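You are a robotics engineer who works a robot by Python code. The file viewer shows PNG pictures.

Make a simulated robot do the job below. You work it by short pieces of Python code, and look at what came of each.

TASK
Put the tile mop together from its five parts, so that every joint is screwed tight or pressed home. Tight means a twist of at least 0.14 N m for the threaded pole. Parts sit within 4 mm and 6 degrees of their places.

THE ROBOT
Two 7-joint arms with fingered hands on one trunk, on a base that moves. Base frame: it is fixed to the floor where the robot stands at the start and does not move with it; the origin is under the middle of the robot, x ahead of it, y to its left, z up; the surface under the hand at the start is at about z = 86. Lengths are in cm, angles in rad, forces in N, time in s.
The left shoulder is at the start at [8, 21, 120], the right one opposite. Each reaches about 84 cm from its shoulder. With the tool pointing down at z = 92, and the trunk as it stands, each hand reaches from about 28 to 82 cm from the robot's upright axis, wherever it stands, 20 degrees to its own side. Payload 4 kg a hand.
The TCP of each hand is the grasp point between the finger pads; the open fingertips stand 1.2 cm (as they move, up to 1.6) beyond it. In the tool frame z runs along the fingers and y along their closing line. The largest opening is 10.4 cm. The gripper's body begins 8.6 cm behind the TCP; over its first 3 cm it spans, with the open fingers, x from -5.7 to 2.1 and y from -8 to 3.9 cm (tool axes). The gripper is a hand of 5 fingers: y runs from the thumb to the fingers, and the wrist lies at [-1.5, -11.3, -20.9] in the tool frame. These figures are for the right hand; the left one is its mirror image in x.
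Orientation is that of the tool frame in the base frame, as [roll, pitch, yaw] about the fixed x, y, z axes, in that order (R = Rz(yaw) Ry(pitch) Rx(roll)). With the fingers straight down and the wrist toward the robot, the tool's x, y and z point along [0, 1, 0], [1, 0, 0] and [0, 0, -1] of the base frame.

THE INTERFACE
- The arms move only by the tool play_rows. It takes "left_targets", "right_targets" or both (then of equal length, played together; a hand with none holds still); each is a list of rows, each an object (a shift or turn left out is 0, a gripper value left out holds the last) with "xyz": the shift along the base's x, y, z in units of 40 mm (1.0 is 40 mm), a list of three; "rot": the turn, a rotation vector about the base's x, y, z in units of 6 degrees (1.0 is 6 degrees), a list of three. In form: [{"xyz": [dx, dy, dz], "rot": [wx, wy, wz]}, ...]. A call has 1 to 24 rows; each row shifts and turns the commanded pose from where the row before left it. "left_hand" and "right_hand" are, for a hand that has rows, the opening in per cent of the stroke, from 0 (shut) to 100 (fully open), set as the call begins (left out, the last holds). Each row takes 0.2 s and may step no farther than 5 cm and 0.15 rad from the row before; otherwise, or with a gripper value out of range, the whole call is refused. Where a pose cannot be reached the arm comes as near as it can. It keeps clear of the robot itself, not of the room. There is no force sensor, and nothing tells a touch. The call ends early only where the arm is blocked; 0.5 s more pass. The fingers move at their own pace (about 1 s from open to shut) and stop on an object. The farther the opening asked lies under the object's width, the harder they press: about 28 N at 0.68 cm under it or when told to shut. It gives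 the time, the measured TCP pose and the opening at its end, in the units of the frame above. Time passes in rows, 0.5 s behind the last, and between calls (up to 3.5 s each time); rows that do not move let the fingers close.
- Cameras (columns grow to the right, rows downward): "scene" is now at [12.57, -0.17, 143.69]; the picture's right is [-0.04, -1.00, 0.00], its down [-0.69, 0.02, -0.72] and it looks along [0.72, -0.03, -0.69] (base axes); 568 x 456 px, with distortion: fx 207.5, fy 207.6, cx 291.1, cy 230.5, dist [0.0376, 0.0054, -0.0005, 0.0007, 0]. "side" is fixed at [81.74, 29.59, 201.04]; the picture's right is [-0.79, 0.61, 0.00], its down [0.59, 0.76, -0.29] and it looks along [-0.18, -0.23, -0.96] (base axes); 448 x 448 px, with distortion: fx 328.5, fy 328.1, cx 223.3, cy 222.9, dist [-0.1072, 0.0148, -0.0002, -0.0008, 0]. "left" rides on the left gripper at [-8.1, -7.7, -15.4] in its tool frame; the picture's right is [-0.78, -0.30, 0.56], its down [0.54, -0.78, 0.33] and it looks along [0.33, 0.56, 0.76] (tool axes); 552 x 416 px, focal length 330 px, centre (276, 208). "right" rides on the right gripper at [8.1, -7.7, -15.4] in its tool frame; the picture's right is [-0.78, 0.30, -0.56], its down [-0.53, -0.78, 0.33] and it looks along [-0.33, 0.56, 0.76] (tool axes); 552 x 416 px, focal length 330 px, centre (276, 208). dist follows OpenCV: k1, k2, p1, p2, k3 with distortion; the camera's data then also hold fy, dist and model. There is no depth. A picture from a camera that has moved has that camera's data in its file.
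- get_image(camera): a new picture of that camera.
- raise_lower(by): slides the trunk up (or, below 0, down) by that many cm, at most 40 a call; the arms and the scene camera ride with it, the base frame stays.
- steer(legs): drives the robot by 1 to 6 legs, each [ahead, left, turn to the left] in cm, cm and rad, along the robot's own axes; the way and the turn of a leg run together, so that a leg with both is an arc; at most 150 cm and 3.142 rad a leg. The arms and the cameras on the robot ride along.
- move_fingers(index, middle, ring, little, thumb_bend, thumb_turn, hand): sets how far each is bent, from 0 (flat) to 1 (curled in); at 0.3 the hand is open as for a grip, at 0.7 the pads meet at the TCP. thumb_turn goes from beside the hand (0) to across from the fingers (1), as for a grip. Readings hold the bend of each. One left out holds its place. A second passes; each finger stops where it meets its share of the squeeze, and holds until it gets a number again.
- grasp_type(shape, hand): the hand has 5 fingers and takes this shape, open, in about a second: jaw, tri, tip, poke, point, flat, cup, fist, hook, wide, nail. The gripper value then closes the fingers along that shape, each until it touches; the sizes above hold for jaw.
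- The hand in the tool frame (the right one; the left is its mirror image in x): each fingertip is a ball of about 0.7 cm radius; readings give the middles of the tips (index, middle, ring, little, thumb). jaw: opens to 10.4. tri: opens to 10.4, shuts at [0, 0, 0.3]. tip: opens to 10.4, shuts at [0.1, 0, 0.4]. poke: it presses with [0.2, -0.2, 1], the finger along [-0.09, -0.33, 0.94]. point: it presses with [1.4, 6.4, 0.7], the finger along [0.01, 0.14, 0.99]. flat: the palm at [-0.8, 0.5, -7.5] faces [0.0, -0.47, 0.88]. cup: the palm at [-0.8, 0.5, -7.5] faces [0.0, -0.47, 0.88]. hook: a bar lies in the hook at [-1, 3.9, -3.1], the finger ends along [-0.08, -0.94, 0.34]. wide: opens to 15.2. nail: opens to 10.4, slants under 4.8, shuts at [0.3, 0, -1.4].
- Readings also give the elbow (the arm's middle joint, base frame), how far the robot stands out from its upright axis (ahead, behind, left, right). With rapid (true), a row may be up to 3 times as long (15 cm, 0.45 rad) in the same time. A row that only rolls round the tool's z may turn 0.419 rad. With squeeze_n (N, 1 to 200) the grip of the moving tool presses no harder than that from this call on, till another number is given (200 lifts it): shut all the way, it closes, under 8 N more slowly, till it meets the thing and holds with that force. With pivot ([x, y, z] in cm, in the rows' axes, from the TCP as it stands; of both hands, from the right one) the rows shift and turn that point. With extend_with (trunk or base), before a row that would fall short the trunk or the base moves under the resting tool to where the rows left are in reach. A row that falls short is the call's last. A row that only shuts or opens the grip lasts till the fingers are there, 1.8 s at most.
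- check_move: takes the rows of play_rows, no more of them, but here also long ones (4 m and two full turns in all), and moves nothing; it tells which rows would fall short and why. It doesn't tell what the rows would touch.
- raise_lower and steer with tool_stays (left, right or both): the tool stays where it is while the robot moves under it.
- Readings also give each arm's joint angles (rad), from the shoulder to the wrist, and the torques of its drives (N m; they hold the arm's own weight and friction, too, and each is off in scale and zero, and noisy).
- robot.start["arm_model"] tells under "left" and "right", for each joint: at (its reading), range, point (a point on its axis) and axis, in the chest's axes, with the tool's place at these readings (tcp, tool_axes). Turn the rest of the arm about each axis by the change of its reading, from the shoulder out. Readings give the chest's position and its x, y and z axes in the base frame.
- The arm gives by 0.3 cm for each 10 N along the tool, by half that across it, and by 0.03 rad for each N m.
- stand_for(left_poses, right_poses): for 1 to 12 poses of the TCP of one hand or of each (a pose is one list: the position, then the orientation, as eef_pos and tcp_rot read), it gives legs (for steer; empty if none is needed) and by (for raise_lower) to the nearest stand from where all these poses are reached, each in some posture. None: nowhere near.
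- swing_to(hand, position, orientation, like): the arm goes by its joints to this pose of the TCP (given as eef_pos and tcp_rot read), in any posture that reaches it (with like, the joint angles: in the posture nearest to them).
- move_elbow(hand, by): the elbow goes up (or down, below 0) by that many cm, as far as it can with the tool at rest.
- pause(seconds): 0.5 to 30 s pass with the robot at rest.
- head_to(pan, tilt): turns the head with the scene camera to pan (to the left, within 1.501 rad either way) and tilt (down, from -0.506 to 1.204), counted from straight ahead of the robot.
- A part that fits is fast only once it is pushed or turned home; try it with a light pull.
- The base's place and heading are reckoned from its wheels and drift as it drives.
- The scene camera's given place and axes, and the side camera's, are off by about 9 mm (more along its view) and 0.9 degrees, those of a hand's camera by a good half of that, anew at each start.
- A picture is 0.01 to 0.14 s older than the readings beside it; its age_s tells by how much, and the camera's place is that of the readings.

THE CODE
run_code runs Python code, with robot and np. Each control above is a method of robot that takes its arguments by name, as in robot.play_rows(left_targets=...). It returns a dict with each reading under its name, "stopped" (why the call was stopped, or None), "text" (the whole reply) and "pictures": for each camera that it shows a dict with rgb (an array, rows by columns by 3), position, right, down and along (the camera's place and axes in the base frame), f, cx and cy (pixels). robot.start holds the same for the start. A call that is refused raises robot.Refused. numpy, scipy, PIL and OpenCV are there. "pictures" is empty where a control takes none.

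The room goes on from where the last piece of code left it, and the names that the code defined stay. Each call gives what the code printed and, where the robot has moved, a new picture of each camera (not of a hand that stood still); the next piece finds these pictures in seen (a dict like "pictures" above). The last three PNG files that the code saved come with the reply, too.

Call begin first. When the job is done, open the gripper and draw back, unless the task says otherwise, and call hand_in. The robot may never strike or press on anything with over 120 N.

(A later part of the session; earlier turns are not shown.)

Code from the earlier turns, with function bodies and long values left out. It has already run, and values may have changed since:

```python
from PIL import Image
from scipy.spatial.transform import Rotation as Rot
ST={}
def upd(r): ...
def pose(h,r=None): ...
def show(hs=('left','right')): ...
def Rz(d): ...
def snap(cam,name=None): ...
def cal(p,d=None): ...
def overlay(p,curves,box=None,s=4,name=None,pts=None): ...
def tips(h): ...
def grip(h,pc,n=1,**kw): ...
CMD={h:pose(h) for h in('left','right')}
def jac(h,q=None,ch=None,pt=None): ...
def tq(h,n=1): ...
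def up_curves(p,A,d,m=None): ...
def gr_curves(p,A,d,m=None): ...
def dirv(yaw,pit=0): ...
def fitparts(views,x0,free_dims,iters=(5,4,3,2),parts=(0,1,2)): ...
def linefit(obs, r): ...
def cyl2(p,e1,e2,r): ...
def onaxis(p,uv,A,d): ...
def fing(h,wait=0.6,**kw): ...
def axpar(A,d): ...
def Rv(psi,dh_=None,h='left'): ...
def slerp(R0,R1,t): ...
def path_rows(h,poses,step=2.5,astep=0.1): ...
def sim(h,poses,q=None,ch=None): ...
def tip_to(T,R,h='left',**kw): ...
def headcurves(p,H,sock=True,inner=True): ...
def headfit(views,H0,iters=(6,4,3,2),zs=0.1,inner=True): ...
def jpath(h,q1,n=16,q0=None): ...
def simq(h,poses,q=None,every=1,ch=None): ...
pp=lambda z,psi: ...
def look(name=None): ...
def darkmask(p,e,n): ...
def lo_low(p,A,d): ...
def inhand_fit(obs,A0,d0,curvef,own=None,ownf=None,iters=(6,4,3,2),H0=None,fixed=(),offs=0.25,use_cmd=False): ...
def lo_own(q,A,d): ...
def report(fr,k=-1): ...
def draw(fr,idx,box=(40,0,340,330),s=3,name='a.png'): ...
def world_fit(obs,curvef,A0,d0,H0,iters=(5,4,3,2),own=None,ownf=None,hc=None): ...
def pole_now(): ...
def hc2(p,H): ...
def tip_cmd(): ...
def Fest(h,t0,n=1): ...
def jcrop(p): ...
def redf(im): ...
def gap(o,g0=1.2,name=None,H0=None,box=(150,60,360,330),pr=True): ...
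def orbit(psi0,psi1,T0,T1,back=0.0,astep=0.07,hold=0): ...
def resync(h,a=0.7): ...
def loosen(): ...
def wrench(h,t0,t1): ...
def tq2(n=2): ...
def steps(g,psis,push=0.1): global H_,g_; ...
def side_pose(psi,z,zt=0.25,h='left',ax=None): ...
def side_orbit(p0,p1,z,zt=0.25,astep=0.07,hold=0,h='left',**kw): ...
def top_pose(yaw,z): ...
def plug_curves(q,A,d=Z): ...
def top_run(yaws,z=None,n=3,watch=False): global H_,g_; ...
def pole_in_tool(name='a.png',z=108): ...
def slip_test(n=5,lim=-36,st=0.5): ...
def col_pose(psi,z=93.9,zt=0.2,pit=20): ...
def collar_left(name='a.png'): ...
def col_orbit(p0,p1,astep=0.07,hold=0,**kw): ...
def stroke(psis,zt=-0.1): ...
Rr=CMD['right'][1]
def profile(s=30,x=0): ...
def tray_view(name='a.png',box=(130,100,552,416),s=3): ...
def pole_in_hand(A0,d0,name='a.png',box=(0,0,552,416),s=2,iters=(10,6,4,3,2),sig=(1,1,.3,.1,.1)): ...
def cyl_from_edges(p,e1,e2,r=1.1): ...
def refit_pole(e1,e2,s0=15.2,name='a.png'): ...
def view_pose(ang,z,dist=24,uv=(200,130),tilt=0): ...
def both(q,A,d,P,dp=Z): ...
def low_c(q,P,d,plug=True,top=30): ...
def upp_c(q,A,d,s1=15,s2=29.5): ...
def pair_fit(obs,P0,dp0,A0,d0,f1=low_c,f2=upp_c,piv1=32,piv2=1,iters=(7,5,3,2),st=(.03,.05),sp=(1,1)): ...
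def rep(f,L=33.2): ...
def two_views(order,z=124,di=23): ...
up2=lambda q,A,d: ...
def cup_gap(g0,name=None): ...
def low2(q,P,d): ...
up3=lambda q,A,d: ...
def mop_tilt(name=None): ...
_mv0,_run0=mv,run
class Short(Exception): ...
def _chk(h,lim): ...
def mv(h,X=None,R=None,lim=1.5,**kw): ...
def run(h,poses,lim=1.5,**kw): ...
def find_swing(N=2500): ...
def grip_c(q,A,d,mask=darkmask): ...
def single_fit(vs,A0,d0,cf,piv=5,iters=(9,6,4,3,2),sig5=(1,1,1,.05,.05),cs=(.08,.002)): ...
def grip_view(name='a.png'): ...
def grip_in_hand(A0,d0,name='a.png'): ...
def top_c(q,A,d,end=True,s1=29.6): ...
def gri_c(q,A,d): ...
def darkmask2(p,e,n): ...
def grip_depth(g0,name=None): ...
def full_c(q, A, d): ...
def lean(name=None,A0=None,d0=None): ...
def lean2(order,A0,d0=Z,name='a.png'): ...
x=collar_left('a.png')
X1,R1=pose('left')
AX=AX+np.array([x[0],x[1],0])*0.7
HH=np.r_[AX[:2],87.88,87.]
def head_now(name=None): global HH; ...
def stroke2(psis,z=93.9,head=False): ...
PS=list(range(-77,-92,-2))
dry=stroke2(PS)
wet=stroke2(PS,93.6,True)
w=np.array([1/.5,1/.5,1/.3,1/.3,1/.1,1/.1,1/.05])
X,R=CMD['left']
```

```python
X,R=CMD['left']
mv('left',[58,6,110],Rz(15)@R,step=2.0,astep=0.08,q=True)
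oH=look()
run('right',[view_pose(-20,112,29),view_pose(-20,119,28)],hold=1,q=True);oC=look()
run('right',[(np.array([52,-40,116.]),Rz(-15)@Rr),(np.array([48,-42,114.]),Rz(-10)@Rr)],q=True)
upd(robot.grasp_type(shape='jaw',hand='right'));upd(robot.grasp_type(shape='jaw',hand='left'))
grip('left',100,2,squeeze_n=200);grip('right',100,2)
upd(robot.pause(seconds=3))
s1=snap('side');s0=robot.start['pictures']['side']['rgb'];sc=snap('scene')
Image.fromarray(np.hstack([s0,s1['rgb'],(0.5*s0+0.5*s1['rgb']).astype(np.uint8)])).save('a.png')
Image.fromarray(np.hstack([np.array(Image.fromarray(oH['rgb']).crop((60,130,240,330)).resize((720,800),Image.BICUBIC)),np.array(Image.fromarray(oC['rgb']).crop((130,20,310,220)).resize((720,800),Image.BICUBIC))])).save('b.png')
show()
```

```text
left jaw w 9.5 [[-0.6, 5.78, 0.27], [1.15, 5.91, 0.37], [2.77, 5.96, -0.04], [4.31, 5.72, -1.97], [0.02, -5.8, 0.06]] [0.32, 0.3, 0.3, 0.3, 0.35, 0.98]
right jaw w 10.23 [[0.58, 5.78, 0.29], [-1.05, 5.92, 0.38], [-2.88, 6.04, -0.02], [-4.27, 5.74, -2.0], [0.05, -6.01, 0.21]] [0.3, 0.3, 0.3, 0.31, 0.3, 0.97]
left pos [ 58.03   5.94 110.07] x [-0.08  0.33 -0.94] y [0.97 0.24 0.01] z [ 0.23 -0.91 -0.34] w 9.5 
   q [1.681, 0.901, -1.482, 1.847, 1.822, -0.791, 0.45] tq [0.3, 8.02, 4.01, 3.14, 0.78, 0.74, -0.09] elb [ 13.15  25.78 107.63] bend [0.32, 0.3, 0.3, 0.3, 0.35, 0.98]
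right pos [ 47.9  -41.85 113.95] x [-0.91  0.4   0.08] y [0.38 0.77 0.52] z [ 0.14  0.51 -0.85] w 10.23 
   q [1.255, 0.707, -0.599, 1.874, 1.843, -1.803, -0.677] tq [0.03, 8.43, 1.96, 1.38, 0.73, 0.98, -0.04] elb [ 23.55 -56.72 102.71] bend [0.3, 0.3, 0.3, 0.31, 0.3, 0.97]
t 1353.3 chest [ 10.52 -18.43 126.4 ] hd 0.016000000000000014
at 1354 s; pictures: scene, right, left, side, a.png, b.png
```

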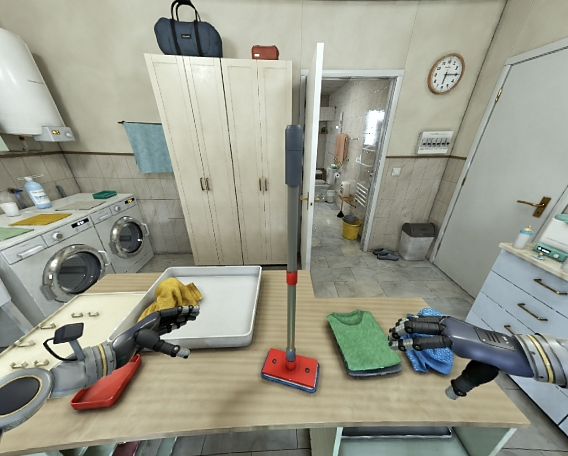

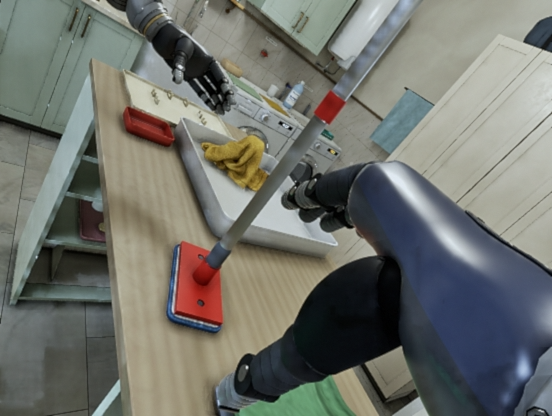

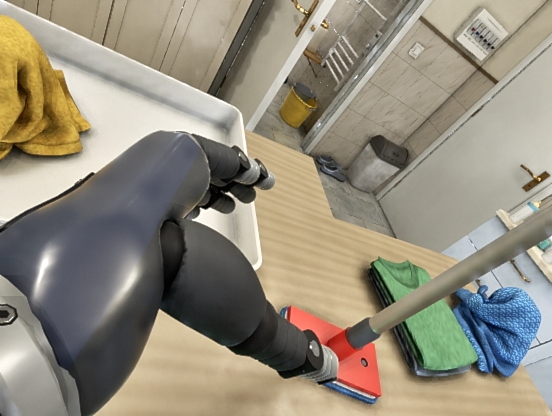

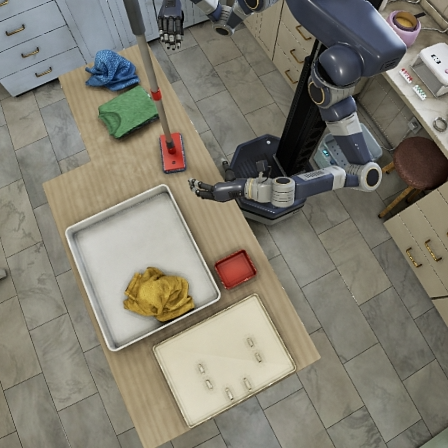

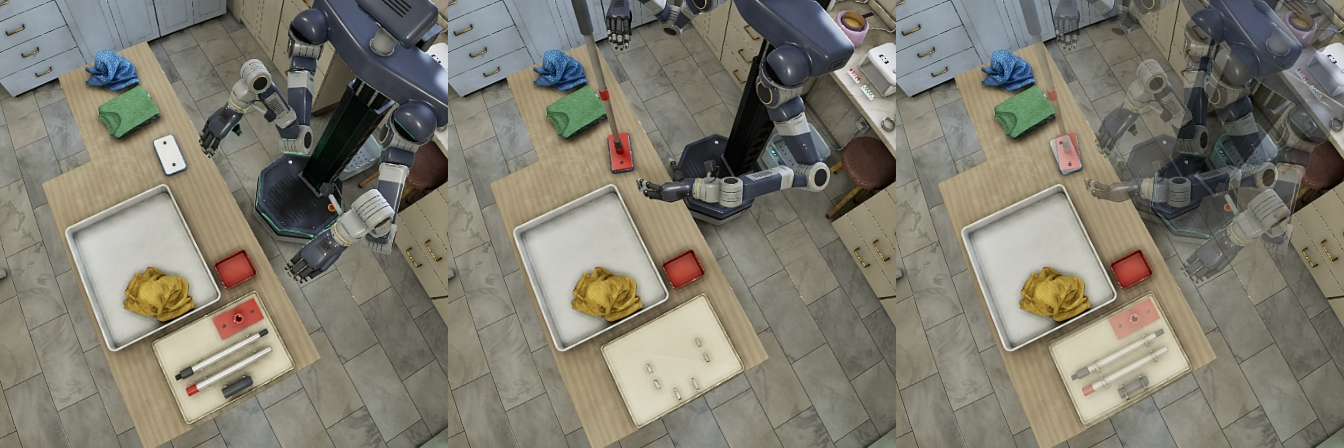

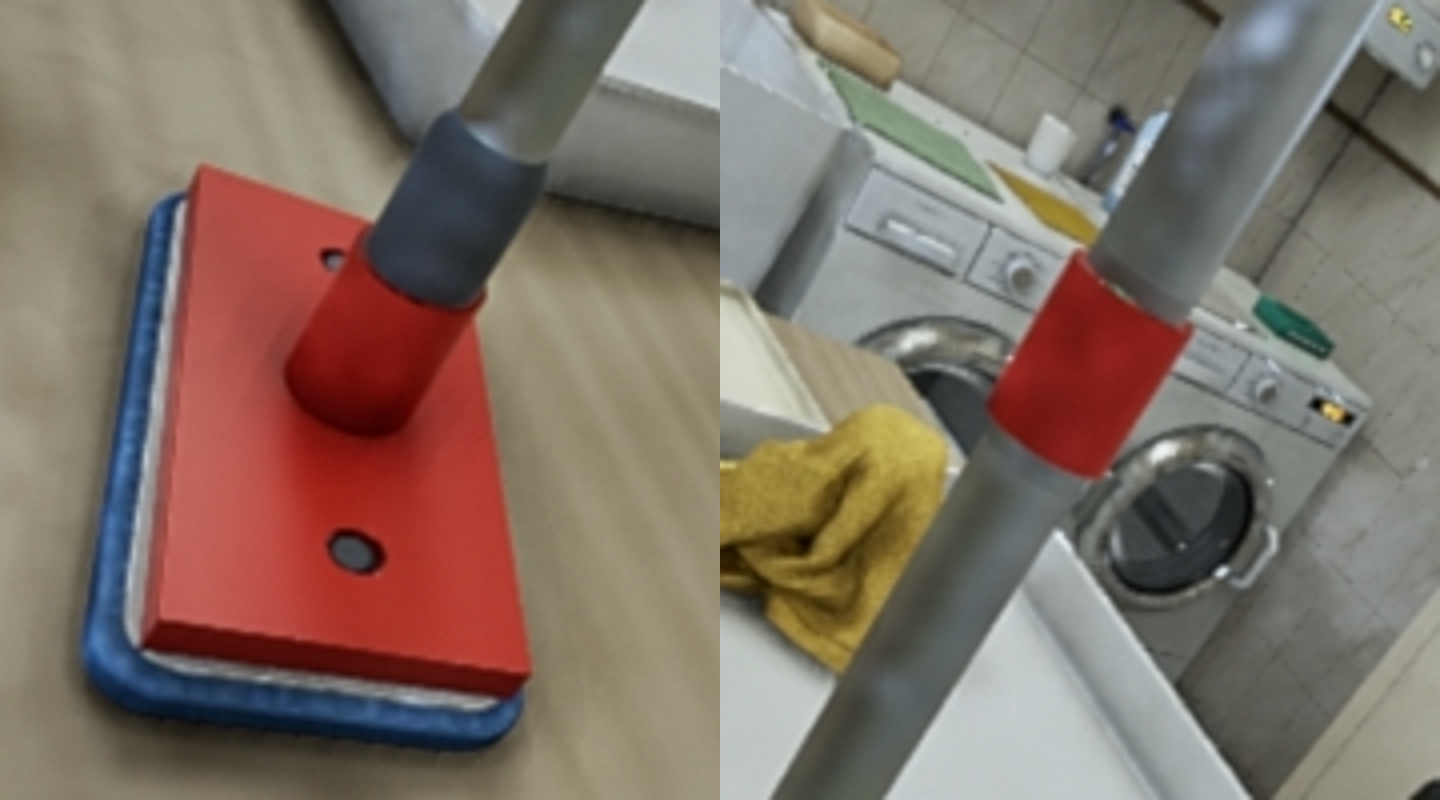

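Request:
hand_in()

```text
Handed in.
```

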